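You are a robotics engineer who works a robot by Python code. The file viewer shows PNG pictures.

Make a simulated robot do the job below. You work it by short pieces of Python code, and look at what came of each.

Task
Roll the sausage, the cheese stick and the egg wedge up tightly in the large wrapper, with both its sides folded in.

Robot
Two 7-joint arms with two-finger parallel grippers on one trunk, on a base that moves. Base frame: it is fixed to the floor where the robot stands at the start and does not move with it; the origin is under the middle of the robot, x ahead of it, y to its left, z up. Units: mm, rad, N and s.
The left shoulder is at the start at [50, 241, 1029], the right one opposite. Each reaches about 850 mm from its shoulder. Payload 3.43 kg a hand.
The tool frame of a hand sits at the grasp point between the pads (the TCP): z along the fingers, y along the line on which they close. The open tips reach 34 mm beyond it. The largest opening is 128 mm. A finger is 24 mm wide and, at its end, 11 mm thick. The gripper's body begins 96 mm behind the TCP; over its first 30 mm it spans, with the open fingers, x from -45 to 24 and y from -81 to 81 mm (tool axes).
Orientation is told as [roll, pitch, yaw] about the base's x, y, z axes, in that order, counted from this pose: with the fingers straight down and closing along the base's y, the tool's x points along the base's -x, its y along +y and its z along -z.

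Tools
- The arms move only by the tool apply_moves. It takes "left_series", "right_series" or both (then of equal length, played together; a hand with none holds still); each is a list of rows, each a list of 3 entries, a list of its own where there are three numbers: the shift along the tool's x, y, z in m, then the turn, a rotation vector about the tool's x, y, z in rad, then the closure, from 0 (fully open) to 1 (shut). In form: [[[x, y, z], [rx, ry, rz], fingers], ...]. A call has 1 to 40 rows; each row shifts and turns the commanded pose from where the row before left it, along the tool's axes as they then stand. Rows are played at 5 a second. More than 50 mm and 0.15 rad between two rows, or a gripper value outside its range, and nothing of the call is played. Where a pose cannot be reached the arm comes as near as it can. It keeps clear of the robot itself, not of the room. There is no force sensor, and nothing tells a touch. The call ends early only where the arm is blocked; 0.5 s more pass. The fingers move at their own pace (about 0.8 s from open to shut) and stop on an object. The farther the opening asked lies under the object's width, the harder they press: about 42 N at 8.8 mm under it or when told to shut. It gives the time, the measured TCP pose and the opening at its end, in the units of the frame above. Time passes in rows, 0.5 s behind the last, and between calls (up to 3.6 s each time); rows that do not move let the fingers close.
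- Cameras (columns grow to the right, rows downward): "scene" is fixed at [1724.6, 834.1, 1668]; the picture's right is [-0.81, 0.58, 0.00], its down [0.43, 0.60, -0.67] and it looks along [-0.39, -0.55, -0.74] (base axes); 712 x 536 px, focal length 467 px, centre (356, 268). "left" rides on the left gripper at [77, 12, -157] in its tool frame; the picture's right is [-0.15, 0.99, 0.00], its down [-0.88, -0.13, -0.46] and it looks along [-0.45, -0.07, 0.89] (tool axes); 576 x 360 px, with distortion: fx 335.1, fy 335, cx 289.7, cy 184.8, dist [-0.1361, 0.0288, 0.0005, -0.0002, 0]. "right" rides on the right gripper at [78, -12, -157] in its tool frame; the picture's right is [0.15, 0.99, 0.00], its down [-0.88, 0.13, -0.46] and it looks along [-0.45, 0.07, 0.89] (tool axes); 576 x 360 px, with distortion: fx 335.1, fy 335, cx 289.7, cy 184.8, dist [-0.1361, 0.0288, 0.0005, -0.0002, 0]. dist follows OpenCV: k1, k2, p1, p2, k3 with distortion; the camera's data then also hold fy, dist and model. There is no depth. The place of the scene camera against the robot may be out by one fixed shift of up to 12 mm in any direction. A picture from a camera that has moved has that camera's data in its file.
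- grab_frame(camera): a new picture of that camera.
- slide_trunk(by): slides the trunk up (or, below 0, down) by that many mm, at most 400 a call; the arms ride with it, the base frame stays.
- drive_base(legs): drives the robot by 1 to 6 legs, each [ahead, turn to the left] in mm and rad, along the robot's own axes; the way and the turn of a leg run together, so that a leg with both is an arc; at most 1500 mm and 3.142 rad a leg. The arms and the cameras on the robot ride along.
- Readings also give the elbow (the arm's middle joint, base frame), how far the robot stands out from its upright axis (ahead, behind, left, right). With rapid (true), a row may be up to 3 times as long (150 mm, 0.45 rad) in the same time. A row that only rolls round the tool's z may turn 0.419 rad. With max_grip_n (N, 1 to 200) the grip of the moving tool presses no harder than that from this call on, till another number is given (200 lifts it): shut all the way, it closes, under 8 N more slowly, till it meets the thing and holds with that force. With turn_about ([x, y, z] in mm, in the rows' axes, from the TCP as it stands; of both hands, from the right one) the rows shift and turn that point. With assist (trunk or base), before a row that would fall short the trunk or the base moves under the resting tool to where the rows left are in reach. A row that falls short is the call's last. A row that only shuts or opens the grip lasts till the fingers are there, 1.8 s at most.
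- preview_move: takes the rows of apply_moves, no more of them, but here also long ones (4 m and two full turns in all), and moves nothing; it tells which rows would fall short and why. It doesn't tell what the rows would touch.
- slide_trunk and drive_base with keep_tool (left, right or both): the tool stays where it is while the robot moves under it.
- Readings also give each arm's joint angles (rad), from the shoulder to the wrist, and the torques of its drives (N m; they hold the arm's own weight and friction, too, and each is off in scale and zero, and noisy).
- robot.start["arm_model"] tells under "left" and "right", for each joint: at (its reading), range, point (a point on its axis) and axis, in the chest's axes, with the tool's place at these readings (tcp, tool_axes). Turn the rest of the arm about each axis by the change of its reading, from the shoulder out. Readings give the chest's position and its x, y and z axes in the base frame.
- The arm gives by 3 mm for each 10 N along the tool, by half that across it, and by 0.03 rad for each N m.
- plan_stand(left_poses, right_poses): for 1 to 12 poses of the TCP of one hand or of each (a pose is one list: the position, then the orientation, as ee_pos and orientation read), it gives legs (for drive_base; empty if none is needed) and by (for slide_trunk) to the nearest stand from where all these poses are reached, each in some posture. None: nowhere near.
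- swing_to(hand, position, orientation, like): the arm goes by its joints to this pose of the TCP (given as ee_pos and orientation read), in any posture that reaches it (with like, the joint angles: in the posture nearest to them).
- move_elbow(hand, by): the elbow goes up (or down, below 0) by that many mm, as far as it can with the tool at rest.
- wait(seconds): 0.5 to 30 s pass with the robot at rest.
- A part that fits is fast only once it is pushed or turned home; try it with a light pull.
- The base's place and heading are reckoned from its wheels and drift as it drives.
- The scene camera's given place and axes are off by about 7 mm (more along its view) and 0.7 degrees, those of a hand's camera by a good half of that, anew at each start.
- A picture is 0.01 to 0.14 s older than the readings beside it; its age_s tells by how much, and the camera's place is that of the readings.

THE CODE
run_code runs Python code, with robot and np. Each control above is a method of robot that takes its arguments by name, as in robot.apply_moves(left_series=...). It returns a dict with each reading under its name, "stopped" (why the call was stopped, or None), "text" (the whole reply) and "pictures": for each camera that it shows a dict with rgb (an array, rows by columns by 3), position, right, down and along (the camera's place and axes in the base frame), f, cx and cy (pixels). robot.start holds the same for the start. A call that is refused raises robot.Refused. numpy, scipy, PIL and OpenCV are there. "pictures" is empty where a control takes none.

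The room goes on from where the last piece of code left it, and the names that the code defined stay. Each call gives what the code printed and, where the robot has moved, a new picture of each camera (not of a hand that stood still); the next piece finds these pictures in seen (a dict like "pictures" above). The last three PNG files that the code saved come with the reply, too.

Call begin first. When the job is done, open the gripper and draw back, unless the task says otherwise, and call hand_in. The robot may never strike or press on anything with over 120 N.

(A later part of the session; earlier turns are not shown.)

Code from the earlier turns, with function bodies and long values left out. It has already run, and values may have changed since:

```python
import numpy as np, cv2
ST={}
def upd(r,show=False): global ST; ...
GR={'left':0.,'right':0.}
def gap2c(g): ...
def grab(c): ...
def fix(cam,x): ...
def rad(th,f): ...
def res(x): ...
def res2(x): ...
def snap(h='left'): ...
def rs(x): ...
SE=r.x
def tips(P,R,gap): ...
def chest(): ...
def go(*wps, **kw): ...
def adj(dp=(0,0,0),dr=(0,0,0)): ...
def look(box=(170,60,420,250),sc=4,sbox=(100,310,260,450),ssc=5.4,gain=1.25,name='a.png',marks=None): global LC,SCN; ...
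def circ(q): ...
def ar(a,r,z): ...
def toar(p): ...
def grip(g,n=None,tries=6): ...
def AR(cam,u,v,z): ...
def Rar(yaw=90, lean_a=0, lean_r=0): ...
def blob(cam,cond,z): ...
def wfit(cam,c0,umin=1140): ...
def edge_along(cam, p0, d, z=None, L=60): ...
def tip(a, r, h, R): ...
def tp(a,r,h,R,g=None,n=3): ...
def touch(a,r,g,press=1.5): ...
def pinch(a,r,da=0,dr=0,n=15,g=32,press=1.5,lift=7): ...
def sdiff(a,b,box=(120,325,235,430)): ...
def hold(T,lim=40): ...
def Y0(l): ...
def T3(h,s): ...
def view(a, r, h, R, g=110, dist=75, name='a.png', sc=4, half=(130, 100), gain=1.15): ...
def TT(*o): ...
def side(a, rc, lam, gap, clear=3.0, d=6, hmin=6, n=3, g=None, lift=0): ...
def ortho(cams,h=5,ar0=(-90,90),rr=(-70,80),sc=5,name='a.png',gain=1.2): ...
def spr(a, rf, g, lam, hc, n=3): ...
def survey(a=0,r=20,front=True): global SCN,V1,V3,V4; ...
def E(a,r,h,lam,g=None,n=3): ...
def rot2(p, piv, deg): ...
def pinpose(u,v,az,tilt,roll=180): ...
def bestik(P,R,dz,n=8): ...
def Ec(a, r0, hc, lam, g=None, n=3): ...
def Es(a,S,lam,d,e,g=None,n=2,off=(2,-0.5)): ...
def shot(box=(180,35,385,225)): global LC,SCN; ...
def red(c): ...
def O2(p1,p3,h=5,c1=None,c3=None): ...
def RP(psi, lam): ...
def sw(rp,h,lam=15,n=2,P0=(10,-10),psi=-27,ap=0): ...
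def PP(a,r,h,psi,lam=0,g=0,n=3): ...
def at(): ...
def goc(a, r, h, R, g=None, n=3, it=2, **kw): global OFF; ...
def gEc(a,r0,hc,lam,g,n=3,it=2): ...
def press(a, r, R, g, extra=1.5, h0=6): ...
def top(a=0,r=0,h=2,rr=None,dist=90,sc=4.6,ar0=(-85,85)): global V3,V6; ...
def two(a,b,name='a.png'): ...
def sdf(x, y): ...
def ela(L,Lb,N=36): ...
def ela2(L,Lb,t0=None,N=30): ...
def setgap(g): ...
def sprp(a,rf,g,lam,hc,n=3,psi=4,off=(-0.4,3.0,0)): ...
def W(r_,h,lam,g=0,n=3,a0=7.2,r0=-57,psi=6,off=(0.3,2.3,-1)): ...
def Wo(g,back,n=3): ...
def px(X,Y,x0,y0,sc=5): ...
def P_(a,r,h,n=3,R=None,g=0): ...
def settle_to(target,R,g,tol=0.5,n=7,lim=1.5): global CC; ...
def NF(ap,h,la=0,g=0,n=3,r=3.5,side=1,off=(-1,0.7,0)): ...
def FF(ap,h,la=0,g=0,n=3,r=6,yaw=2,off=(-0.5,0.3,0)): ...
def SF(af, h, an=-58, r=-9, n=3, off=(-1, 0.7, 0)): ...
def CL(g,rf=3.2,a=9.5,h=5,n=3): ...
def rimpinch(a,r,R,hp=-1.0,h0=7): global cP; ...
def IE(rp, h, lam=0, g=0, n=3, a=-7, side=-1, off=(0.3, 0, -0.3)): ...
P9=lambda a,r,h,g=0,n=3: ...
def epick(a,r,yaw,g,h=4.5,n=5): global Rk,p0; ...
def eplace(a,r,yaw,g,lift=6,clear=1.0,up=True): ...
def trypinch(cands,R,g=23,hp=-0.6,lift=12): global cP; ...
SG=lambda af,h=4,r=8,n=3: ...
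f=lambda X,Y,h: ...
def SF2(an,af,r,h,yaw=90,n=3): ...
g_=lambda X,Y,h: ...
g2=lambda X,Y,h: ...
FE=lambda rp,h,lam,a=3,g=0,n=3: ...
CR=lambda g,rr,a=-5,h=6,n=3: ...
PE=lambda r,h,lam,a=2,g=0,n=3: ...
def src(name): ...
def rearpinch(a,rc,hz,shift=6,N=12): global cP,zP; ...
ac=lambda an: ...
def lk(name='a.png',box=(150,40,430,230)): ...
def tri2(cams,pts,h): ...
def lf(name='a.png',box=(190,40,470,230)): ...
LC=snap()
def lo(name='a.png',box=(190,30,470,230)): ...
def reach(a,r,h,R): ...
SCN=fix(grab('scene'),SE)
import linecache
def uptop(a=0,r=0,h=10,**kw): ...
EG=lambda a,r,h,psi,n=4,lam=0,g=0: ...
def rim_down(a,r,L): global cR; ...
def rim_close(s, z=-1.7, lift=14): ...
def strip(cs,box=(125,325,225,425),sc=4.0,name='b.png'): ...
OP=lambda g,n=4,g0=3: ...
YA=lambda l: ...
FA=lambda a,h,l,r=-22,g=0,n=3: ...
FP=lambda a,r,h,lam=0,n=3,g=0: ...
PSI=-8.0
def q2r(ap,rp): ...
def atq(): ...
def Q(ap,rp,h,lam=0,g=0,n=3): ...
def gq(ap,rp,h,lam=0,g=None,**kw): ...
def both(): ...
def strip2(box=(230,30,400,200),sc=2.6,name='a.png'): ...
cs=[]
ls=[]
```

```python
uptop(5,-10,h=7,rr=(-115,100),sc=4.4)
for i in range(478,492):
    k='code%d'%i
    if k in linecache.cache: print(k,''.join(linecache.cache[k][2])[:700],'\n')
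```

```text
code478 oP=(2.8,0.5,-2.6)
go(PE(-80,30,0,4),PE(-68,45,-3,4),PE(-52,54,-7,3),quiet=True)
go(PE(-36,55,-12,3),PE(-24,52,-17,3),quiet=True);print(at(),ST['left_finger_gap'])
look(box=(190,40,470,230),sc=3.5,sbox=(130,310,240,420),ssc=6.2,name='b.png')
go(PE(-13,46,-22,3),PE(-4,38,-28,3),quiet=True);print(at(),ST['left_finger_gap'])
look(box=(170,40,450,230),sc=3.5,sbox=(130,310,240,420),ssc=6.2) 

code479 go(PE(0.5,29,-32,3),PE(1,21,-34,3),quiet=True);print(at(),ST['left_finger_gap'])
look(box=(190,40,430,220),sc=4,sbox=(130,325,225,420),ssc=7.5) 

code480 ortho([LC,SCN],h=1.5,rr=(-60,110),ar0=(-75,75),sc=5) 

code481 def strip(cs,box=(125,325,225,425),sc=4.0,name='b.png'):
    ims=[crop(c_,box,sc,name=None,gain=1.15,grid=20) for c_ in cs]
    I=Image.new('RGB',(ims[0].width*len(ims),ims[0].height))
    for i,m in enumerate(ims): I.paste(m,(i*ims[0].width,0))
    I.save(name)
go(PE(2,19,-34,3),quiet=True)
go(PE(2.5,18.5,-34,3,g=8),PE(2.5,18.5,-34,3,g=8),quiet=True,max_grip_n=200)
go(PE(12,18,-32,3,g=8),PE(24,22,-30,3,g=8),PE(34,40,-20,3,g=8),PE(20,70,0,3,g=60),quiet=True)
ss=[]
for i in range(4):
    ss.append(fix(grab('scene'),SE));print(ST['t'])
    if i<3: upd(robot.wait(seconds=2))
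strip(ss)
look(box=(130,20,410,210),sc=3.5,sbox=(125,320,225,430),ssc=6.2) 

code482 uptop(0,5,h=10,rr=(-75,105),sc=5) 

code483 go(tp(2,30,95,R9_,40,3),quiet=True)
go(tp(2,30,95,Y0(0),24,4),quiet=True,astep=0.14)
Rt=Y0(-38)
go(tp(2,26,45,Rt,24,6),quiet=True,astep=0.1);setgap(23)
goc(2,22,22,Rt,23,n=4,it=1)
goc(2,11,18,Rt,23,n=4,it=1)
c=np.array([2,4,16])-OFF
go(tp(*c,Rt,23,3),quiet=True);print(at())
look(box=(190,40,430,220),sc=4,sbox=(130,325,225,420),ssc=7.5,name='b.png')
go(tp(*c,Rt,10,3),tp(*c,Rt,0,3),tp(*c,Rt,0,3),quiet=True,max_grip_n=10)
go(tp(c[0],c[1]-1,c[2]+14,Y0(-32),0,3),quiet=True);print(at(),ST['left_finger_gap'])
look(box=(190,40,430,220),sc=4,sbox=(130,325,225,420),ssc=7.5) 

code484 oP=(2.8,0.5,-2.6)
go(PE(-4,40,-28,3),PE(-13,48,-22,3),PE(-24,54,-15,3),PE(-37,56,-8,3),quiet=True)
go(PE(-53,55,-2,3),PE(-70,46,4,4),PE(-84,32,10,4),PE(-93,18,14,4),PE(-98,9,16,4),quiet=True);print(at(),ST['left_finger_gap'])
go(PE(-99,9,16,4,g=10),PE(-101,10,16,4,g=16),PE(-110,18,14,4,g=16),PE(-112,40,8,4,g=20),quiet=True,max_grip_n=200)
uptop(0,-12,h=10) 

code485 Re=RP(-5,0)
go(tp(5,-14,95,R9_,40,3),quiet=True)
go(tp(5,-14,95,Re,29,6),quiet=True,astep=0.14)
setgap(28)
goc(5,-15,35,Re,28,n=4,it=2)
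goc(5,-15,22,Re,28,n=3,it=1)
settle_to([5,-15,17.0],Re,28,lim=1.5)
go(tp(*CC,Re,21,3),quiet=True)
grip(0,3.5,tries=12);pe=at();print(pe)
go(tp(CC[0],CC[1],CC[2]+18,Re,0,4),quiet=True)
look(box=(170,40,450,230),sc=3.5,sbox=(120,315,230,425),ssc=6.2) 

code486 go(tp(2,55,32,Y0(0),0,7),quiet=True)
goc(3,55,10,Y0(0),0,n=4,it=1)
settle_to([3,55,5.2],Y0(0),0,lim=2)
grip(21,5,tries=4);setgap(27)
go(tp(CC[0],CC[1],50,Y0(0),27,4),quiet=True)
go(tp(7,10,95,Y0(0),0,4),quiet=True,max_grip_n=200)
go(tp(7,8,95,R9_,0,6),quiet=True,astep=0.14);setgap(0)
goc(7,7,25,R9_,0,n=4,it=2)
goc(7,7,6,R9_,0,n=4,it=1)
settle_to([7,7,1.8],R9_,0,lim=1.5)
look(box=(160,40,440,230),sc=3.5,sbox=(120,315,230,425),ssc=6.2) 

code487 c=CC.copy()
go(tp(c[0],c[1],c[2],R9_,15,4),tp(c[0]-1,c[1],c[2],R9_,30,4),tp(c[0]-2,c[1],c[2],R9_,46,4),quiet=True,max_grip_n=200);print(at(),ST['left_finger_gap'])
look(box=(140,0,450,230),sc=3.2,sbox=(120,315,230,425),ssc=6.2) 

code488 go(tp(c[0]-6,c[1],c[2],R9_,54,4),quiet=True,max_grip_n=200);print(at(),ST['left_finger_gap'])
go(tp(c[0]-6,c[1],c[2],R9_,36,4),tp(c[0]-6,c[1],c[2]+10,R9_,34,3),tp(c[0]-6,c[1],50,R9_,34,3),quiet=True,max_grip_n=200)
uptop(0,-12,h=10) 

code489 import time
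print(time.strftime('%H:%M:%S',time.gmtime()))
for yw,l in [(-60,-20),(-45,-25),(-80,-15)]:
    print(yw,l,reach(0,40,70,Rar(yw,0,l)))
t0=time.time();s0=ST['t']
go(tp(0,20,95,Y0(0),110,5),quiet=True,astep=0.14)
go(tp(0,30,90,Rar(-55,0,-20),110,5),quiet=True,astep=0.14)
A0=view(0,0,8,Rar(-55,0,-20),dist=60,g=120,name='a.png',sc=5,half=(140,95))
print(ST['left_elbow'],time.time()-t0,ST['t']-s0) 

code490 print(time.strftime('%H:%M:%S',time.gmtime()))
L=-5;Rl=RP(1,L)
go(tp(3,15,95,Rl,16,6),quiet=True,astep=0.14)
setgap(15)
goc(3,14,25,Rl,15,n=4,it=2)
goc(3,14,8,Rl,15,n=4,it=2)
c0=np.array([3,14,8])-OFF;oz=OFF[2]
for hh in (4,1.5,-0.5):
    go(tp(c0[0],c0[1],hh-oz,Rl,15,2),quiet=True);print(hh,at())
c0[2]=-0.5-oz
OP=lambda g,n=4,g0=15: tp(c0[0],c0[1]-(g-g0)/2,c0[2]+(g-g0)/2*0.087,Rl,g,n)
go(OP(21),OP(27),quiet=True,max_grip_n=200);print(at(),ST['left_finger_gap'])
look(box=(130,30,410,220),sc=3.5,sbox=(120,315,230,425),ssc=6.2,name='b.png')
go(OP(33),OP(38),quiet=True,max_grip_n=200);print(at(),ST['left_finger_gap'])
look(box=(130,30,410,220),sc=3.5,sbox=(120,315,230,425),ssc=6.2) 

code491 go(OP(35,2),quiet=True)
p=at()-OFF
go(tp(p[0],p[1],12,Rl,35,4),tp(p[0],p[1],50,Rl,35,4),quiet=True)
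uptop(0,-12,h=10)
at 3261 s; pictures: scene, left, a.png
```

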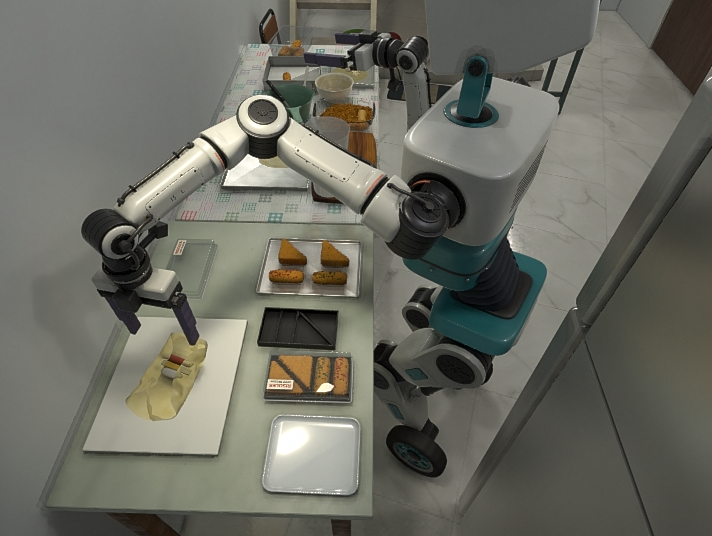

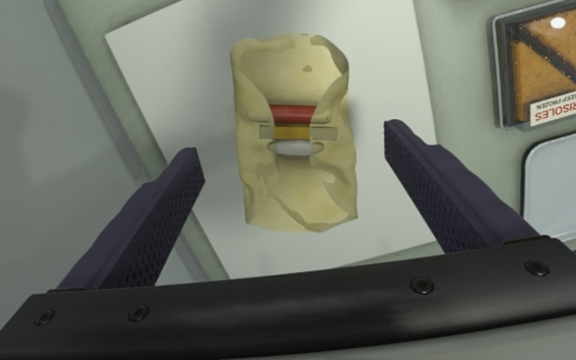

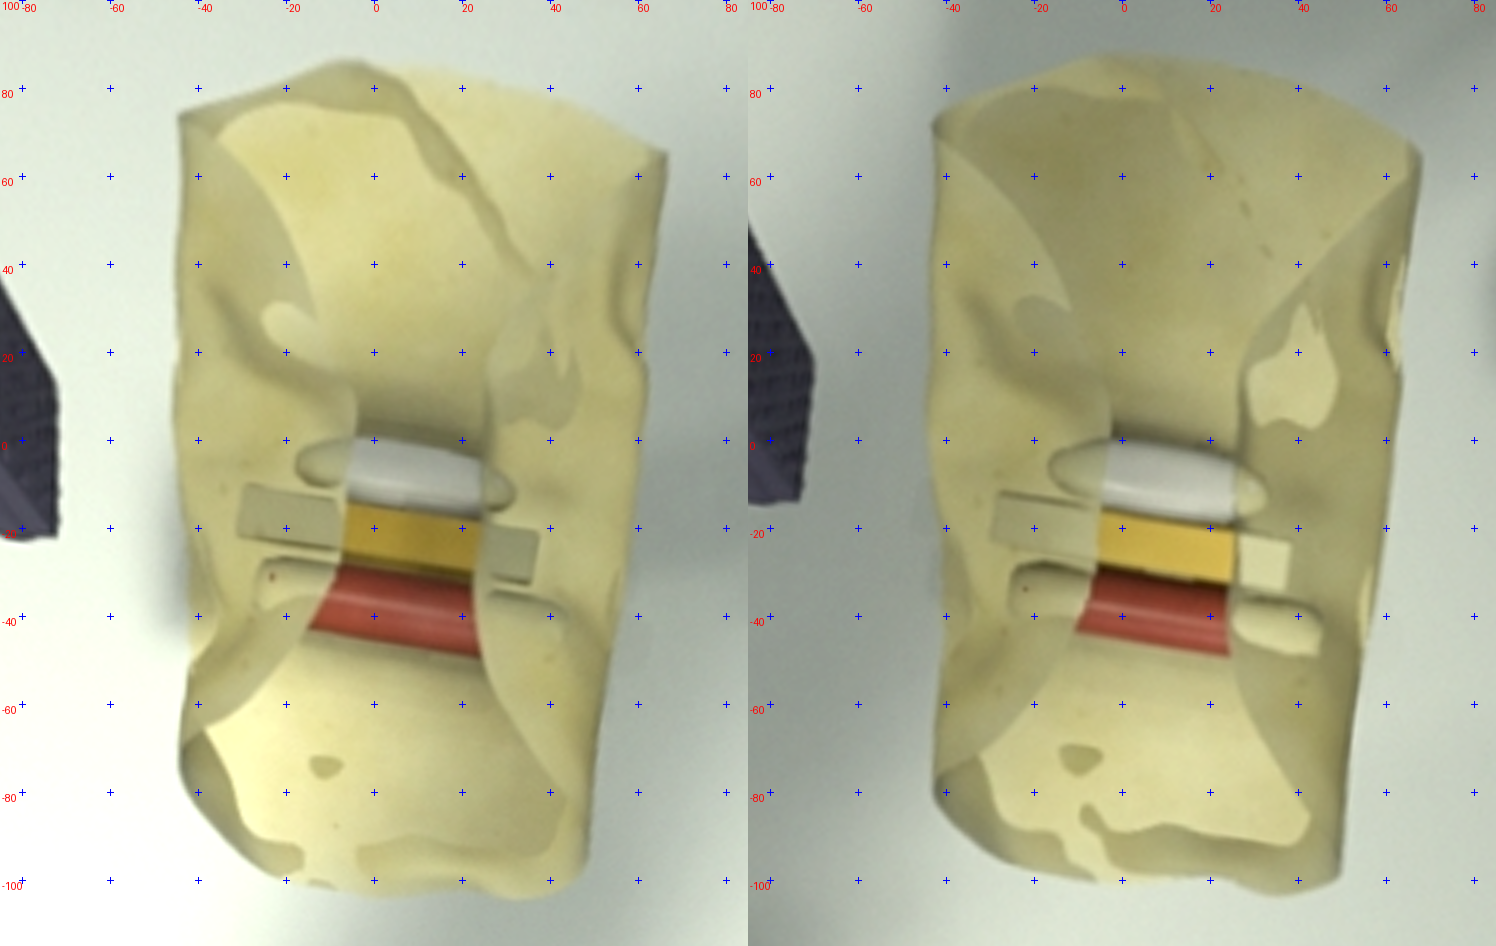

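```python
ks=sorted([int(k[4:]) for k in linecache.cache if k.startswith('code') and k[4:].isdigit()])
print(ks[-30:])
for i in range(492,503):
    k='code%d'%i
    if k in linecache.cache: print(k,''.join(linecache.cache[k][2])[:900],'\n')
```

```text
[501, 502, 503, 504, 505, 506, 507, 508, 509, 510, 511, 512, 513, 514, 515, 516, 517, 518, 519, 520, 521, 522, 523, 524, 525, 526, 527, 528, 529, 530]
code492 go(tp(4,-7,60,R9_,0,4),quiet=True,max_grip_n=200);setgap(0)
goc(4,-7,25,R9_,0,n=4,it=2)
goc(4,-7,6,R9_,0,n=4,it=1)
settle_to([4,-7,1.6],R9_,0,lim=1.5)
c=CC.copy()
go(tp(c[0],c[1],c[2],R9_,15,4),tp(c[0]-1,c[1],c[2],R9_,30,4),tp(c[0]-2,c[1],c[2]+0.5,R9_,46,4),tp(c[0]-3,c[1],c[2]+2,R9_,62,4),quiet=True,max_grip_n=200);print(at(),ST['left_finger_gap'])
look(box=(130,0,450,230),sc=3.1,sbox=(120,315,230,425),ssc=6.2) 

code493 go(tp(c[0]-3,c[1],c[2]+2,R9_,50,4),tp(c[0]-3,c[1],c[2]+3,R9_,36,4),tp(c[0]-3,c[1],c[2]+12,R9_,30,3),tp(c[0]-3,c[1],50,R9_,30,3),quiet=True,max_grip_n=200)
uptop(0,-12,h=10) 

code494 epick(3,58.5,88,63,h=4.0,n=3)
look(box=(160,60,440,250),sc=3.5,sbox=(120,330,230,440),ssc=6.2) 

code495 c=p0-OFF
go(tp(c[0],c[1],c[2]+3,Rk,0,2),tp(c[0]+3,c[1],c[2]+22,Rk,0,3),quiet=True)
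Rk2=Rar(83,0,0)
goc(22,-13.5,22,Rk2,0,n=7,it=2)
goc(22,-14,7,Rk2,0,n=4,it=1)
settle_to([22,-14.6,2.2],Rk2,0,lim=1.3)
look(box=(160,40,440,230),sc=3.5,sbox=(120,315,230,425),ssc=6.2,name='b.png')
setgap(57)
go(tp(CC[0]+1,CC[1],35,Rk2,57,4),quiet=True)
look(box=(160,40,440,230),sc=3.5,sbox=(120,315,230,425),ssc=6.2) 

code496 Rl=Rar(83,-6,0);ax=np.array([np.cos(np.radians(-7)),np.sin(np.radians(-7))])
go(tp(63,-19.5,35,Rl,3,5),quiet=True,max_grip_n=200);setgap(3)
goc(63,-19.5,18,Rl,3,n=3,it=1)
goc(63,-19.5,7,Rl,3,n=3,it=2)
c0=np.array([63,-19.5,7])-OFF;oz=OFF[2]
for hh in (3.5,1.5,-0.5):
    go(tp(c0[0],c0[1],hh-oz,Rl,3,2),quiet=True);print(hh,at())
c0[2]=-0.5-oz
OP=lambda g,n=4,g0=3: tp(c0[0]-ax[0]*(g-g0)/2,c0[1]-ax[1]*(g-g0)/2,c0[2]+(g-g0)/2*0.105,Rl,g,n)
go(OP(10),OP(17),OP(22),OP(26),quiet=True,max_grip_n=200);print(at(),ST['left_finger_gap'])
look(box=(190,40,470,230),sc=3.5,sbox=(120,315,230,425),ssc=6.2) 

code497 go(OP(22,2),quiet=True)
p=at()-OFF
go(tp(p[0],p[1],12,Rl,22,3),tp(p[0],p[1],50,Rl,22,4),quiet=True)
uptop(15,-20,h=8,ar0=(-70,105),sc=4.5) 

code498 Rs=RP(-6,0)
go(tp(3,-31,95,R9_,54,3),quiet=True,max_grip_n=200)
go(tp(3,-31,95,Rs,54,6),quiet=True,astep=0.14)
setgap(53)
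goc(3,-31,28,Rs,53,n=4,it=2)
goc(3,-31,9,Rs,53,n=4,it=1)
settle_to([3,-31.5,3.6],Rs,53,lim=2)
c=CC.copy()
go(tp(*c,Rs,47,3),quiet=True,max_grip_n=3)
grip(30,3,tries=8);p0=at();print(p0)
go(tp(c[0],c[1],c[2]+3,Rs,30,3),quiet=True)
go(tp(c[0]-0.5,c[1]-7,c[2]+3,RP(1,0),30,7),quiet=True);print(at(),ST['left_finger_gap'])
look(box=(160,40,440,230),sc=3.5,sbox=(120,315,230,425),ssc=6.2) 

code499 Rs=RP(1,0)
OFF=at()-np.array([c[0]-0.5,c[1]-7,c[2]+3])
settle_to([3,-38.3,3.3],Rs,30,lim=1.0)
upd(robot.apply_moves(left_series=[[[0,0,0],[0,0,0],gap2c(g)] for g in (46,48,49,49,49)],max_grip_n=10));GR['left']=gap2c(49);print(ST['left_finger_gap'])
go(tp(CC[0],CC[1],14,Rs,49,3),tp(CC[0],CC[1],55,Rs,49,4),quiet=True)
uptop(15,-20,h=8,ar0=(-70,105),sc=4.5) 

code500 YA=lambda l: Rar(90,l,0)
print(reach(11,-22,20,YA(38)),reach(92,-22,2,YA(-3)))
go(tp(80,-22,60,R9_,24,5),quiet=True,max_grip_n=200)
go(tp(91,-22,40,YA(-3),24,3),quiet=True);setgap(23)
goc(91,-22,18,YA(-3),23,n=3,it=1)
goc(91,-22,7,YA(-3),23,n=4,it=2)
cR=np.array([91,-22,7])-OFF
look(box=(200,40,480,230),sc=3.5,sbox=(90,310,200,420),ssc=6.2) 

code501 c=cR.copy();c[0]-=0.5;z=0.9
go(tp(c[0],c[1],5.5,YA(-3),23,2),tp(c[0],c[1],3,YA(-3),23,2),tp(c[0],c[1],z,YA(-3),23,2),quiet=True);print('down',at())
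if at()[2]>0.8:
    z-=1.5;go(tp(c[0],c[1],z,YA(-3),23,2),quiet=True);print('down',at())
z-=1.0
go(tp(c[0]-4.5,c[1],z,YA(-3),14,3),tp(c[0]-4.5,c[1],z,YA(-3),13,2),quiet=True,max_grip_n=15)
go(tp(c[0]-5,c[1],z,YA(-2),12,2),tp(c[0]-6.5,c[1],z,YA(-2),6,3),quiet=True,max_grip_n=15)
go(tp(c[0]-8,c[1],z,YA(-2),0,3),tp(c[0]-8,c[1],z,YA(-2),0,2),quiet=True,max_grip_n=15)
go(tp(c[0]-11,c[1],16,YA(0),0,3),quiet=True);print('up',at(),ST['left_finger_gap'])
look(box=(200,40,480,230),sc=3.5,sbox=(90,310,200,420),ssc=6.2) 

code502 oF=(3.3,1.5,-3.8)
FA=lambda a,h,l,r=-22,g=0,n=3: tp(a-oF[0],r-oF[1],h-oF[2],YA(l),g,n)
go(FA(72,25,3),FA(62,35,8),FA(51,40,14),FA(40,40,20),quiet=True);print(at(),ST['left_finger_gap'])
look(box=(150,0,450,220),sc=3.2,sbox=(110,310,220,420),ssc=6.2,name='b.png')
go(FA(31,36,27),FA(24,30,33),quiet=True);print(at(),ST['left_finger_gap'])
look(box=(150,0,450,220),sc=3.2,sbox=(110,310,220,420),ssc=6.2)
at 3261 s; pictures: none, as the robot has not moved
```

```python
O=np.array([7.0,-8.0]);Rs=RP(PSI,0)
go(tp(7,-23,95,Rs,54,6),quiet=True,astep=0.14,max_grip_n=200);setgap(53)
gq(2.5,-15,28,0,53,n=4,it=2)
gq(2.5,-15,9,0,53,n=4,it=1)
x=q2r(2.5,-15)
settle_to([x[0],x[1],3.6],Rs,53,lim=2)
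c=CC.copy()
cs=[];ls=[];both()
go(tp(*c,Rs,47,3),quiet=True,max_grip_n=3)
grip(30,3,tries=8);p0=atq();print(p0);both()
go(tp(c[0],c[1],c[2]+3,Rs,30,3),quiet=True);print(atq());both()
go(tp(c[0]+1.1,c[1]+7.9,c[2]+3,Rs,30,7),quiet=True);print(atq(),ST['left_finger_gap']);both()
strip2(box=(190,30,400,200),sc=2.2)
```

```text
gap set 53.1
at [  6.7 -23.4  27.7] off [ 0.3 -1.5 -2. ] gap 53.1
 q [  1.8 -15.3  27.7]
at [  8.  -23.3   9.9] off [ 0.9 -1.6 -1.1] gap 53.1
 q [  3.1 -15.    9.9]
settled [  6.  -23.5   2.9]
gap 42.1
[  1.5 -15.8   2.6]
[  1.6 -14.4   5. ]
[ 3.9 -6.4  5. ] 42.1
at 3281 s; pictures: scene, left, a.png, b.png
```

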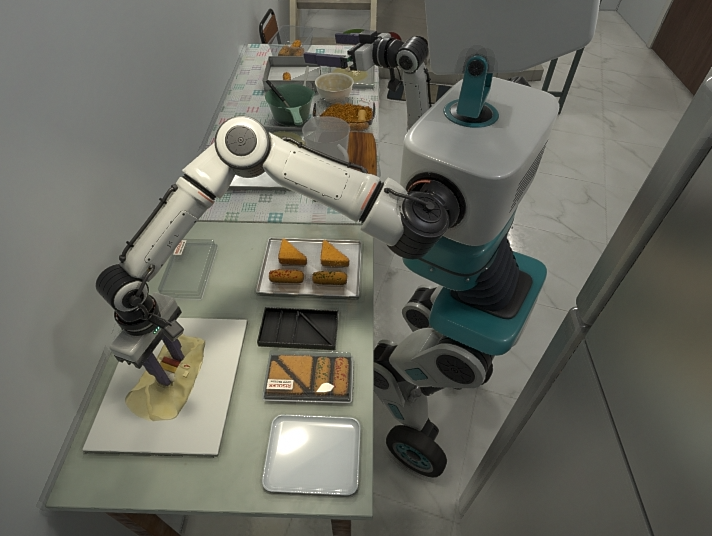

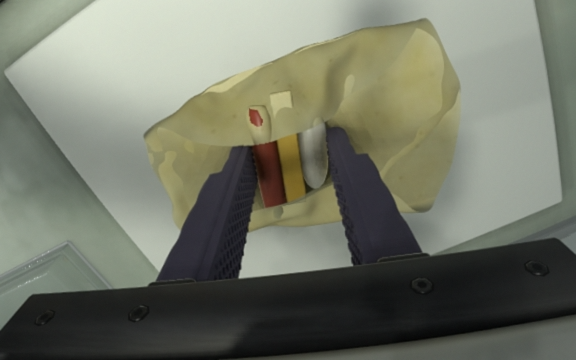

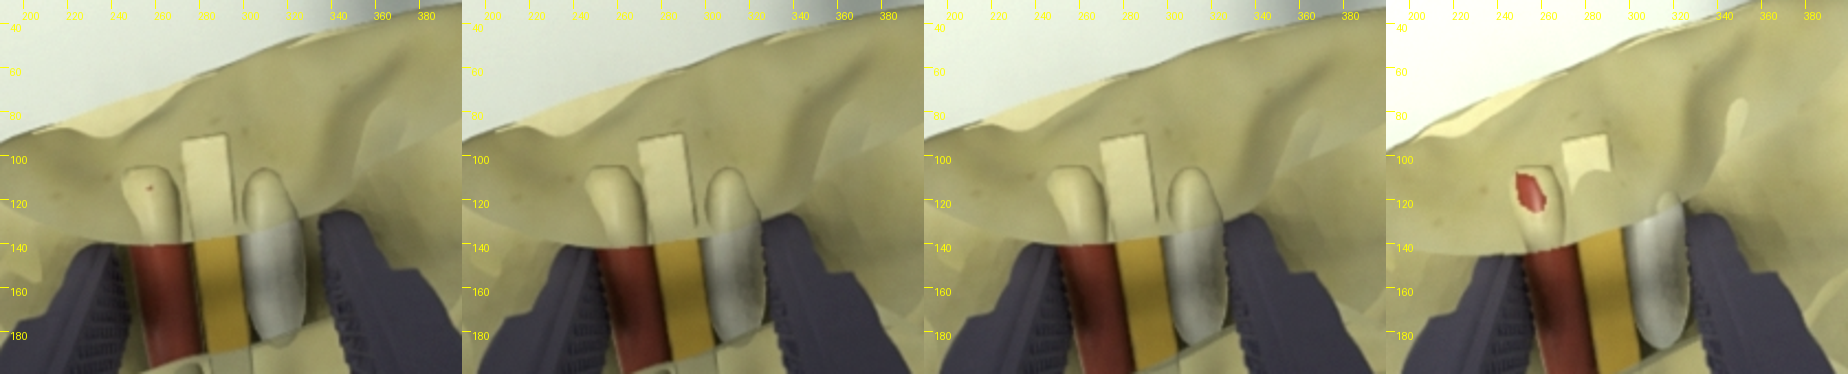

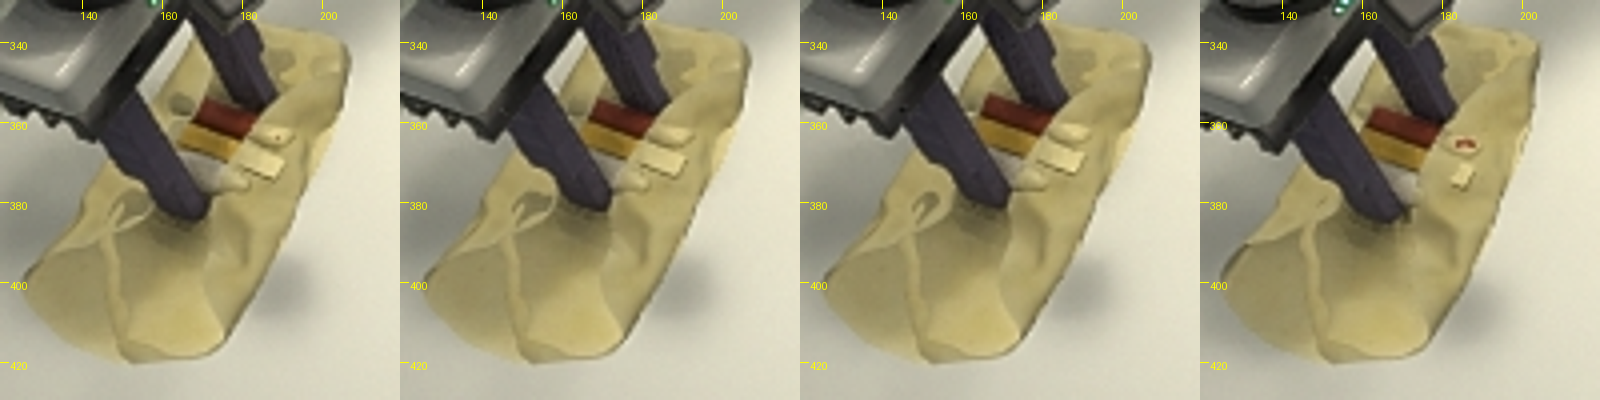

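```python
OFF=at()-np.array([c[0]+1.1,c[1]+7.9,c[2]+3])
x=q2r(3.0,-7.2)
settle_to([x[0],x[1],2.7],Rs,30,lim=1.0)
upd(robot.apply_moves(left_series=[[[0,0,0],[0,0,0],gap2c(g)] for g in (46,48,49,49,49)],max_grip_n=10));GR['left']=gap2c(49);print(ST['left_finger_gap'])
go(tp(CC[0],CC[1],14,Rs,49,4),tp(CC[0],CC[1],55,Rs,49,5),quiet=True)
uptop(5,-10,h=7,rr=(-115,100),sc=4.4)
```

```text
settled [  8.  -16.    3.1]
48.8
at 3294 s; pictures: scene, left, a.png
```

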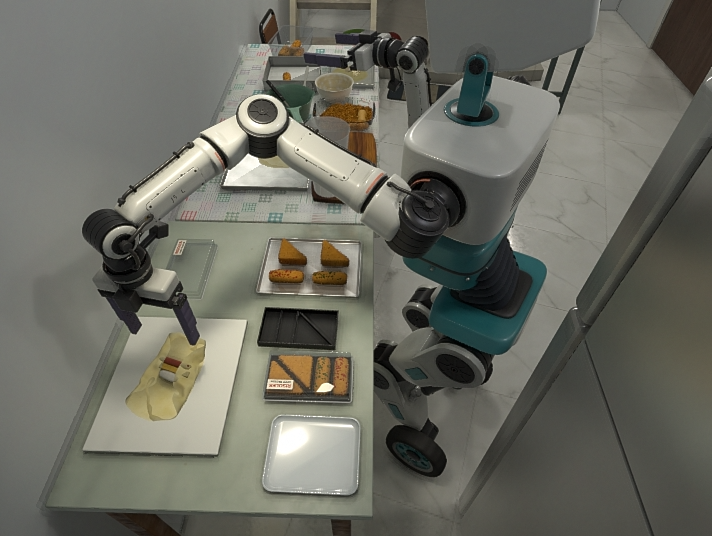

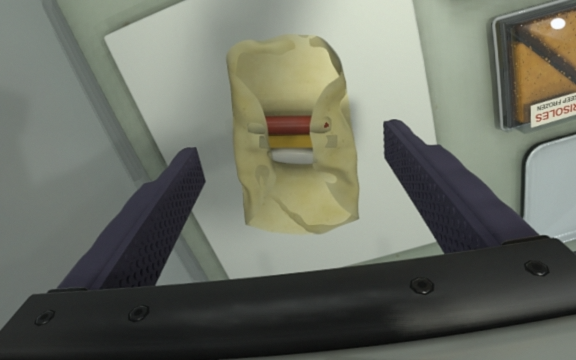

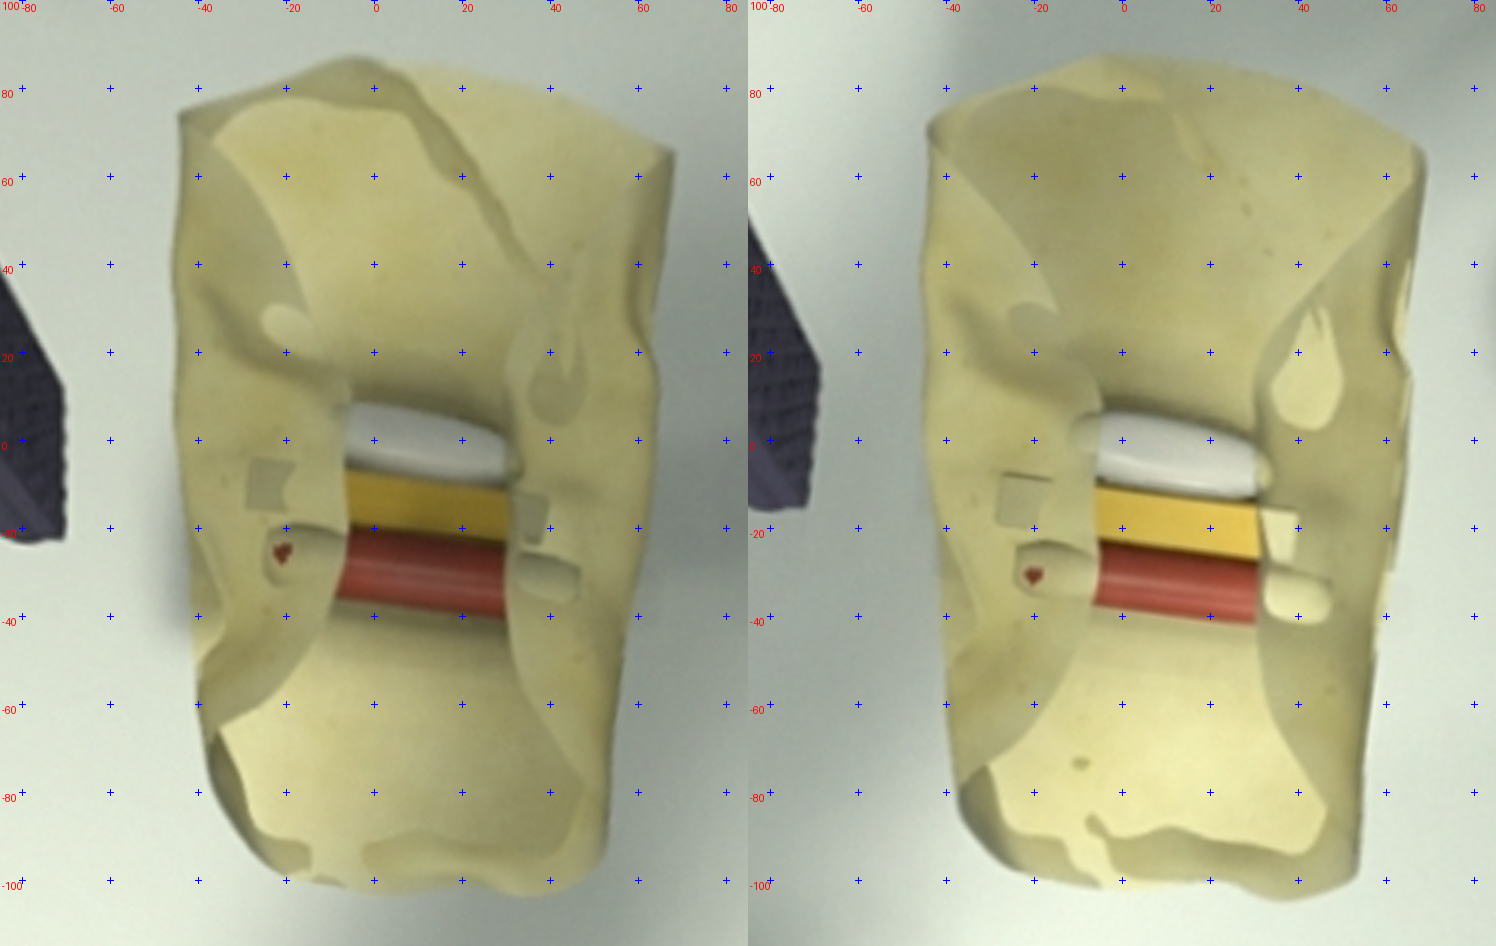

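```python
O=np.array([10.0,-2.0]);PSI=-6.5
def rimq_down(ap,rp,L):
    global cq
    x=q2r(ap,rp)
    go(tp(x[0],x[1],40,RP(PSI,L),24,4),quiet=True,max_grip_n=200);setgap(23)
    gq(ap,rp,18,L,23,n=3,it=1)
    gq(ap,rp,7,L,23,n=4,it=2)
    cq=(ap,rp)
def rimq_close(s,z=-1.0,lift=12):
    ap,rp=cq
    go(Q(ap,rp,3,3*s,23,2),Q(ap,rp,1,3*s,23,2),Q(ap,rp,z,3*s,23,2),quiet=True);print('down',atq())
    go(Q(ap,rp+4.5*s,z,3*s,14,3),Q(ap,rp+4.5*s,z,3*s,13,2),quiet=True,max_grip_n=15)
    go(Q(ap,rp+5*s,z,2*s,12,2),Q(ap,rp+6.5*s,z,2*s,6,3),quiet=True,max_grip_n=15)
    go(Q(ap,rp+8*s,z,2*s,0,3),Q(ap,rp+8*s,z,2*s,0,2),quiet=True,max_grip_n=15);print('shut',atq(),ST['left_finger_gap'])
    go(Q(ap,rp+11*s,lift,0,0,3),quiet=True);print('up',atq(),ST['left_finger_gap'])
go(tp(0,-80,95,RP(PSI,0),24,6),quiet=True,astep=0.14,max_grip_n=200)
rimq_down(-2,-96,3)
print(ST['left_elbow'])
look(box=(200,40,450,230),sbox=(130,305,240,420),ssc=6.2)
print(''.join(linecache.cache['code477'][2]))
```

```text
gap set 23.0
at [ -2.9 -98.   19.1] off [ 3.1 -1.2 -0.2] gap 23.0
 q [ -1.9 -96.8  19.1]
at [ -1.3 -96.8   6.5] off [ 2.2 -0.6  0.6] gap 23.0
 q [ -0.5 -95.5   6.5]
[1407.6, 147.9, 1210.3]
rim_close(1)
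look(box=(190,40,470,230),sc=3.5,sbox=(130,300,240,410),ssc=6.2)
at 3302 s; pictures: scene, left, a.png
```

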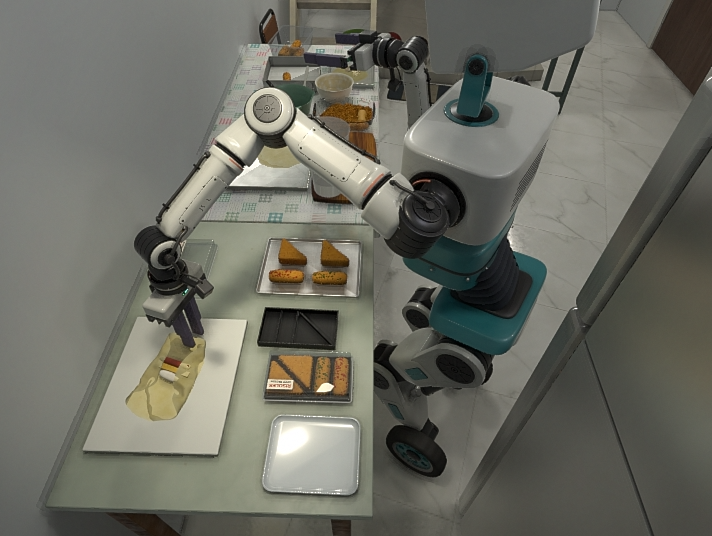

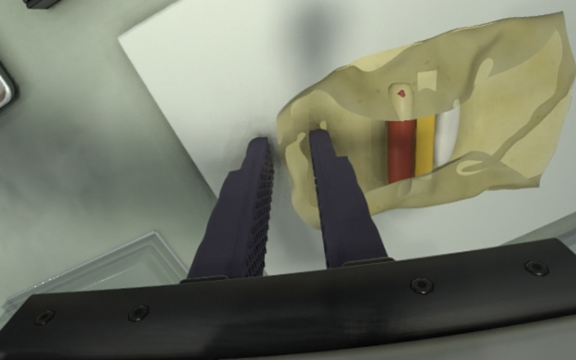

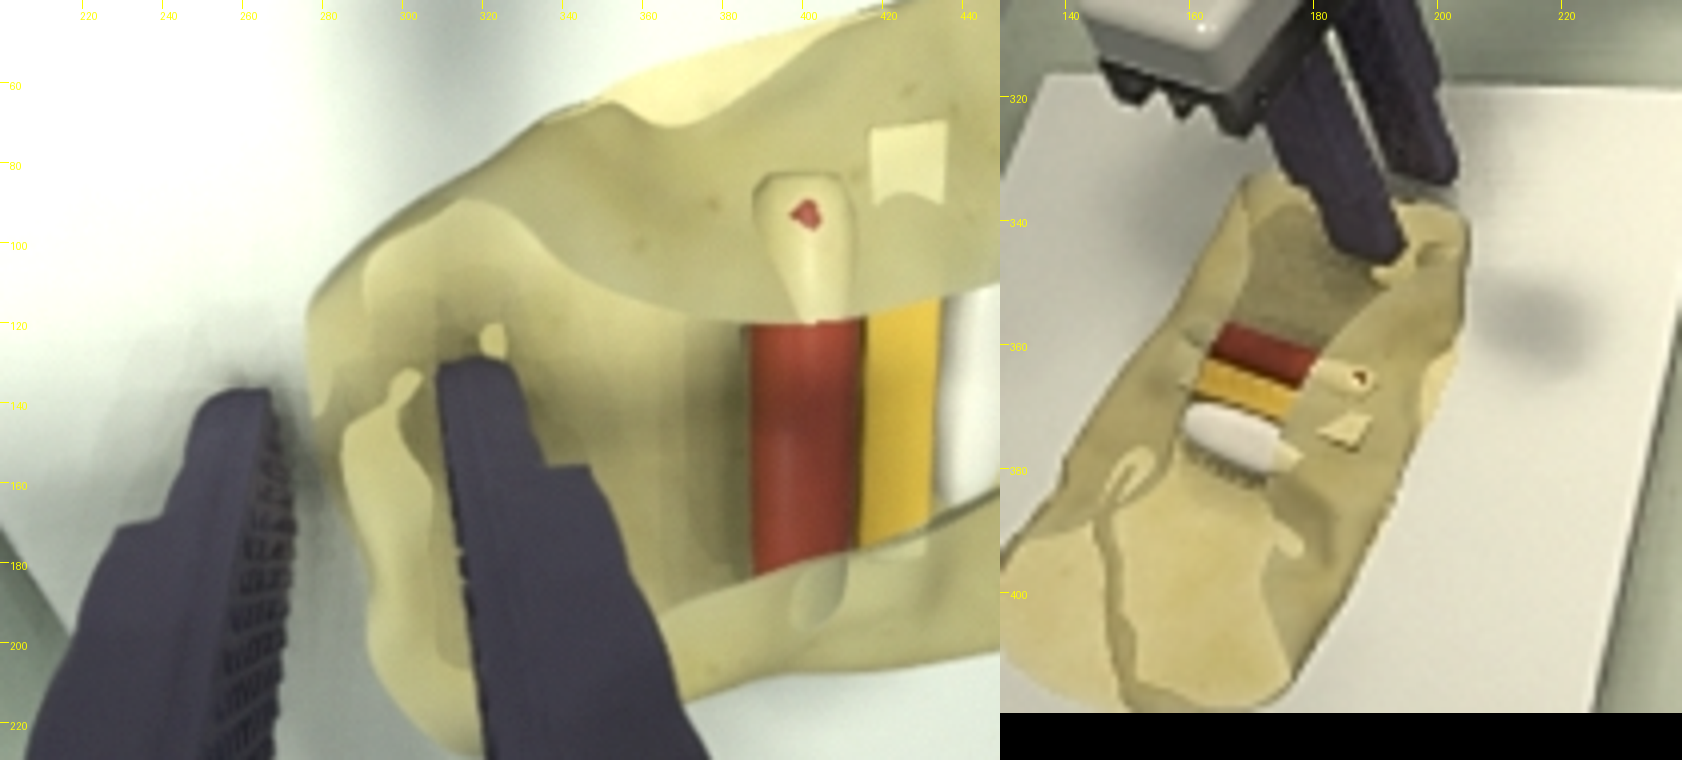

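```python
rimq_close(1,z=-3.5)
look(box=(200,40,450,230),sbox=(130,305,240,420),ssc=6.2)
```

```text
down [ -2.1 -95.5  -0.5]
shut [ -2.1 -88.8  -0.4] 2.6
up [ -3.3 -85.6  12.8] 2.6
at 3310 s; pictures: scene, left, a.png
```

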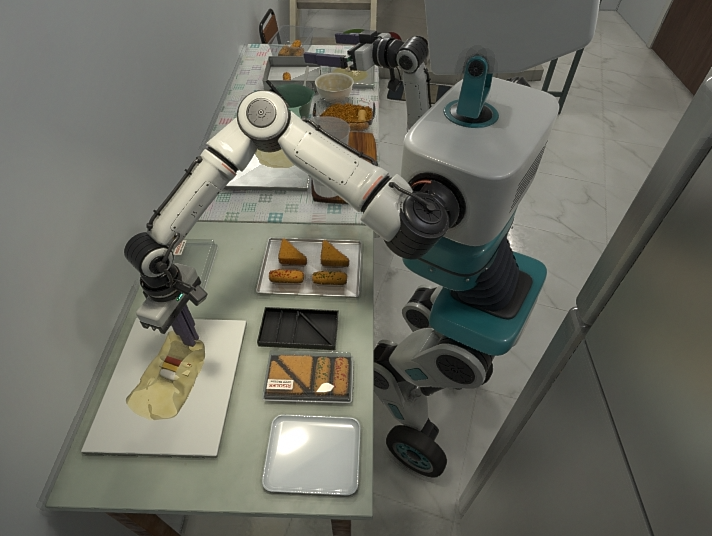

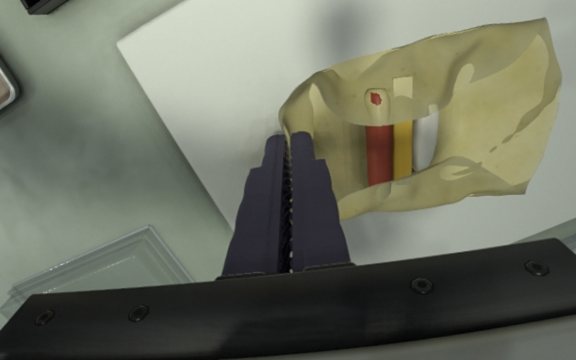

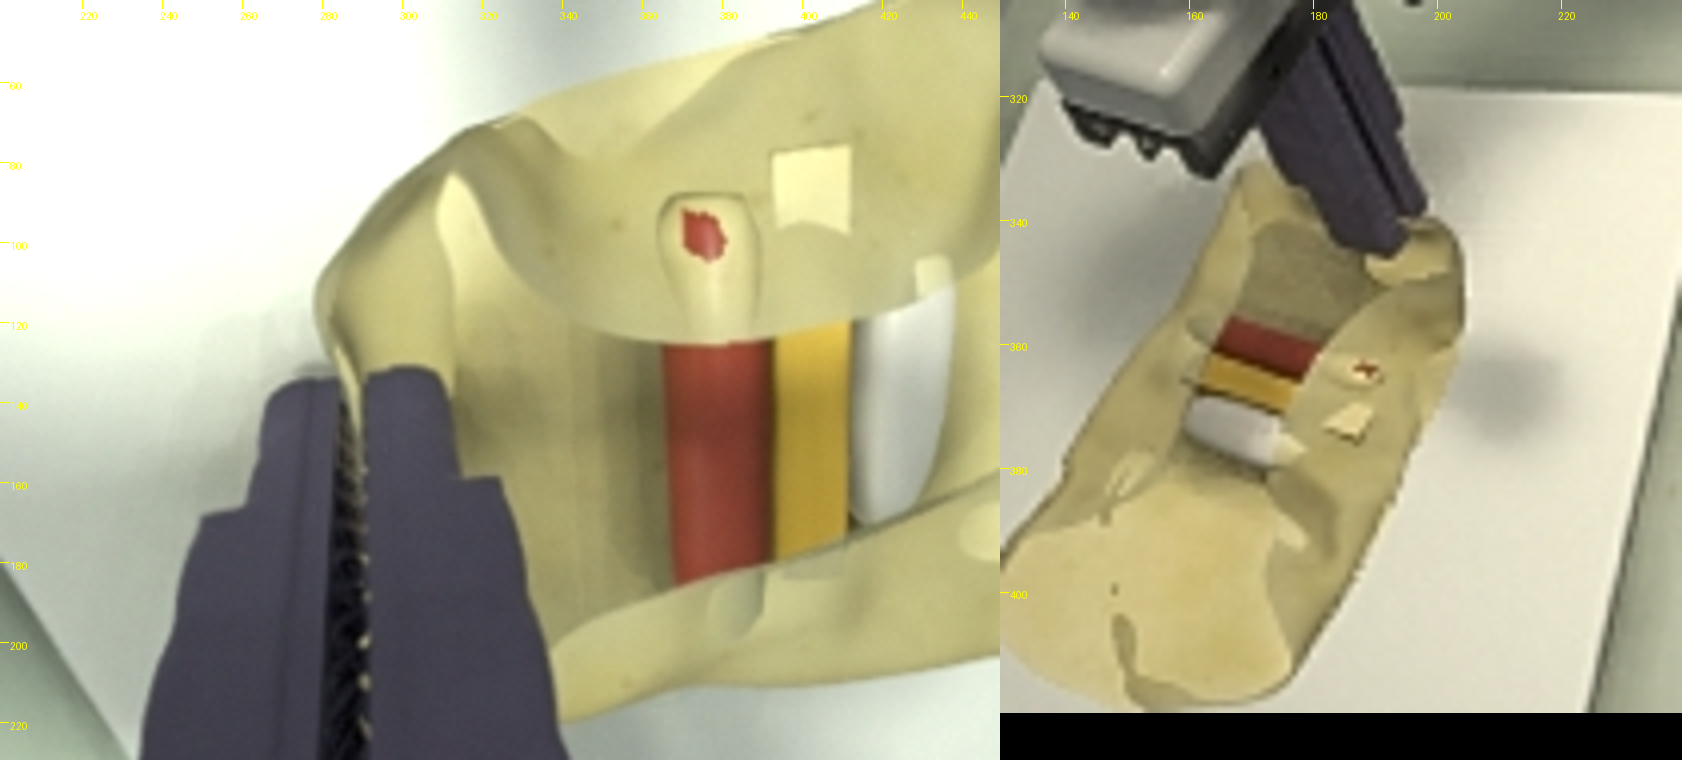

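```python
A=cs[0]['rgb'].astype(float);B=SCN['rgb'].astype(float)
def edge(im,x,y0,y1):
    p=im[y0:y1,x-2:x+3].mean((1,2));d=np.abs(np.diff(p));k=d.argmax();w=d[max(0,k-1):k+2];return y0+max(0,k-1)+(w*np.arange(len(w))).sum()/w.sum()
def edgex(im,y,x0,x1):
    p=im[y-2:y+3,x0:x1].mean((0,2));d=np.abs(np.diff(p));k=d.argmax();w=d[max(0,k-1):k+2];return x0+max(0,k-1)+(w*np.arange(len(w))).sum()/w.sum()
for im in (A,B): print(np.round([edge(im,235,312,326),edge(im,100,446,460),edge(im,205,448,462),edgex(im,430,215,230),edgex(im,340,236,250)],2))
ortho([LC,SCN],h=7,rr=(-100,100),ar0=(-70,85),sc=4.6)
```

```text
[318.41 450.05 453.14 221.86 241.83]
[319.12 451.42 454.73 221.12 240.98]
at 3310 s; pictures: a.png
```

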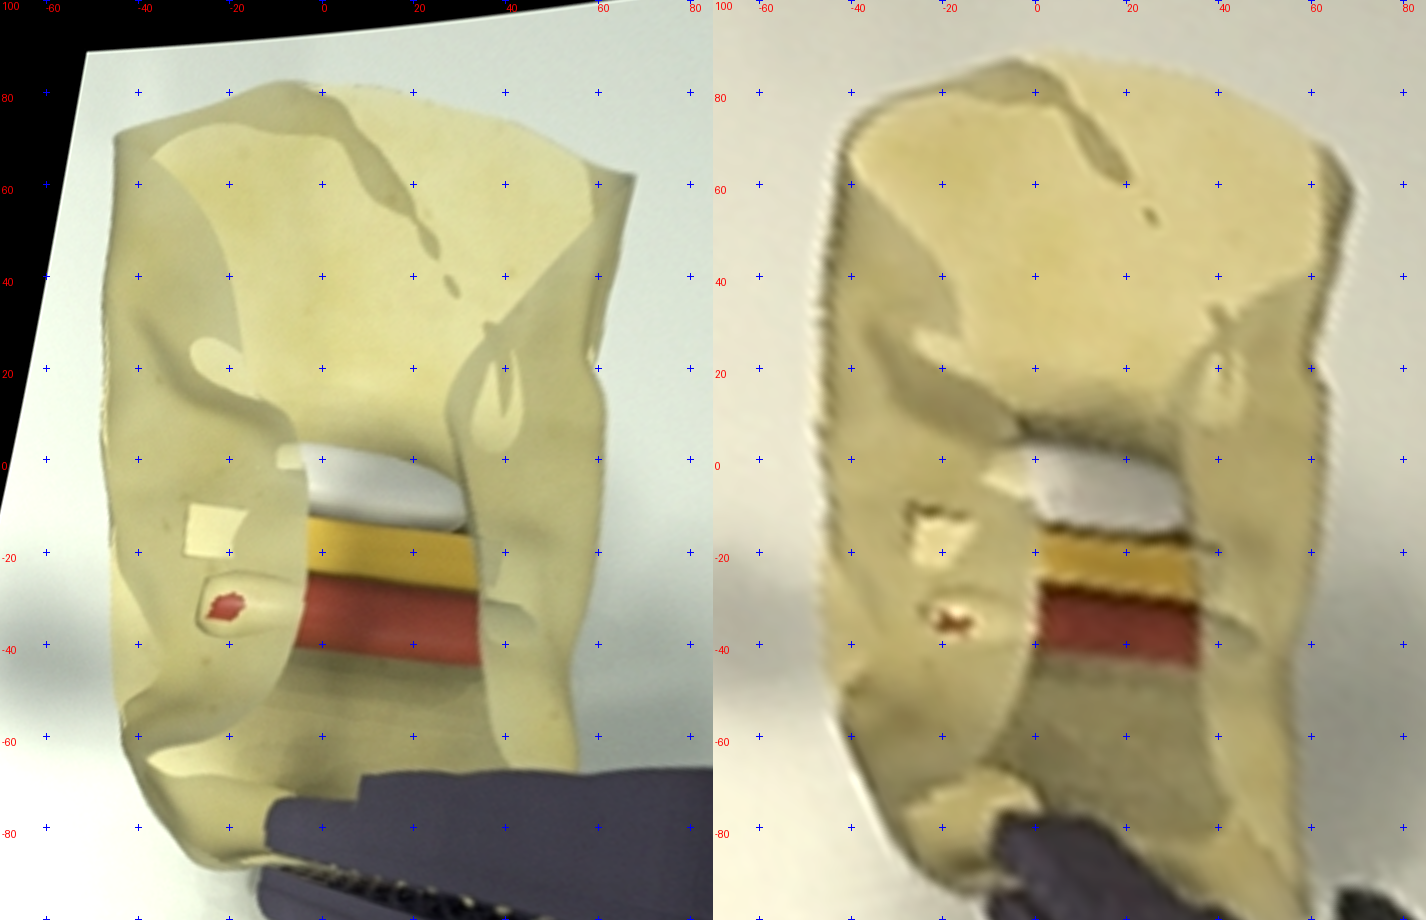

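```python
O=np.array([10.0,-5.0]);print(atq())
cs=[];ls=[]
go(Q(-3,-74,28,0),Q(-3,-60,42,-3),Q(-3,-44,49,-7),quiet=True);print(atq());both()
go(Q(-3,-28,49,-12),Q(-3,-14,42,-18),quiet=True);print(atq());both()
go(Q(-3,-5,32,-22),quiet=True);print(atq());both()
go(Q(-3,-1,23,-22),quiet=True);print(atq(),ST['left_finger_gap']);both()
strip2(box=(200,30,410,200),sc=2.2)
```

```text
[ -3.7 -82.6  12.8]
[ -1.8 -43.   47.8]
[ -3.1 -14.7  40.1]
[-4.3 -4.5 31.5]
[-3.5 -0.4 22.4] 2.6
at 3316 s; pictures: scene, left, a.png, b.png
```

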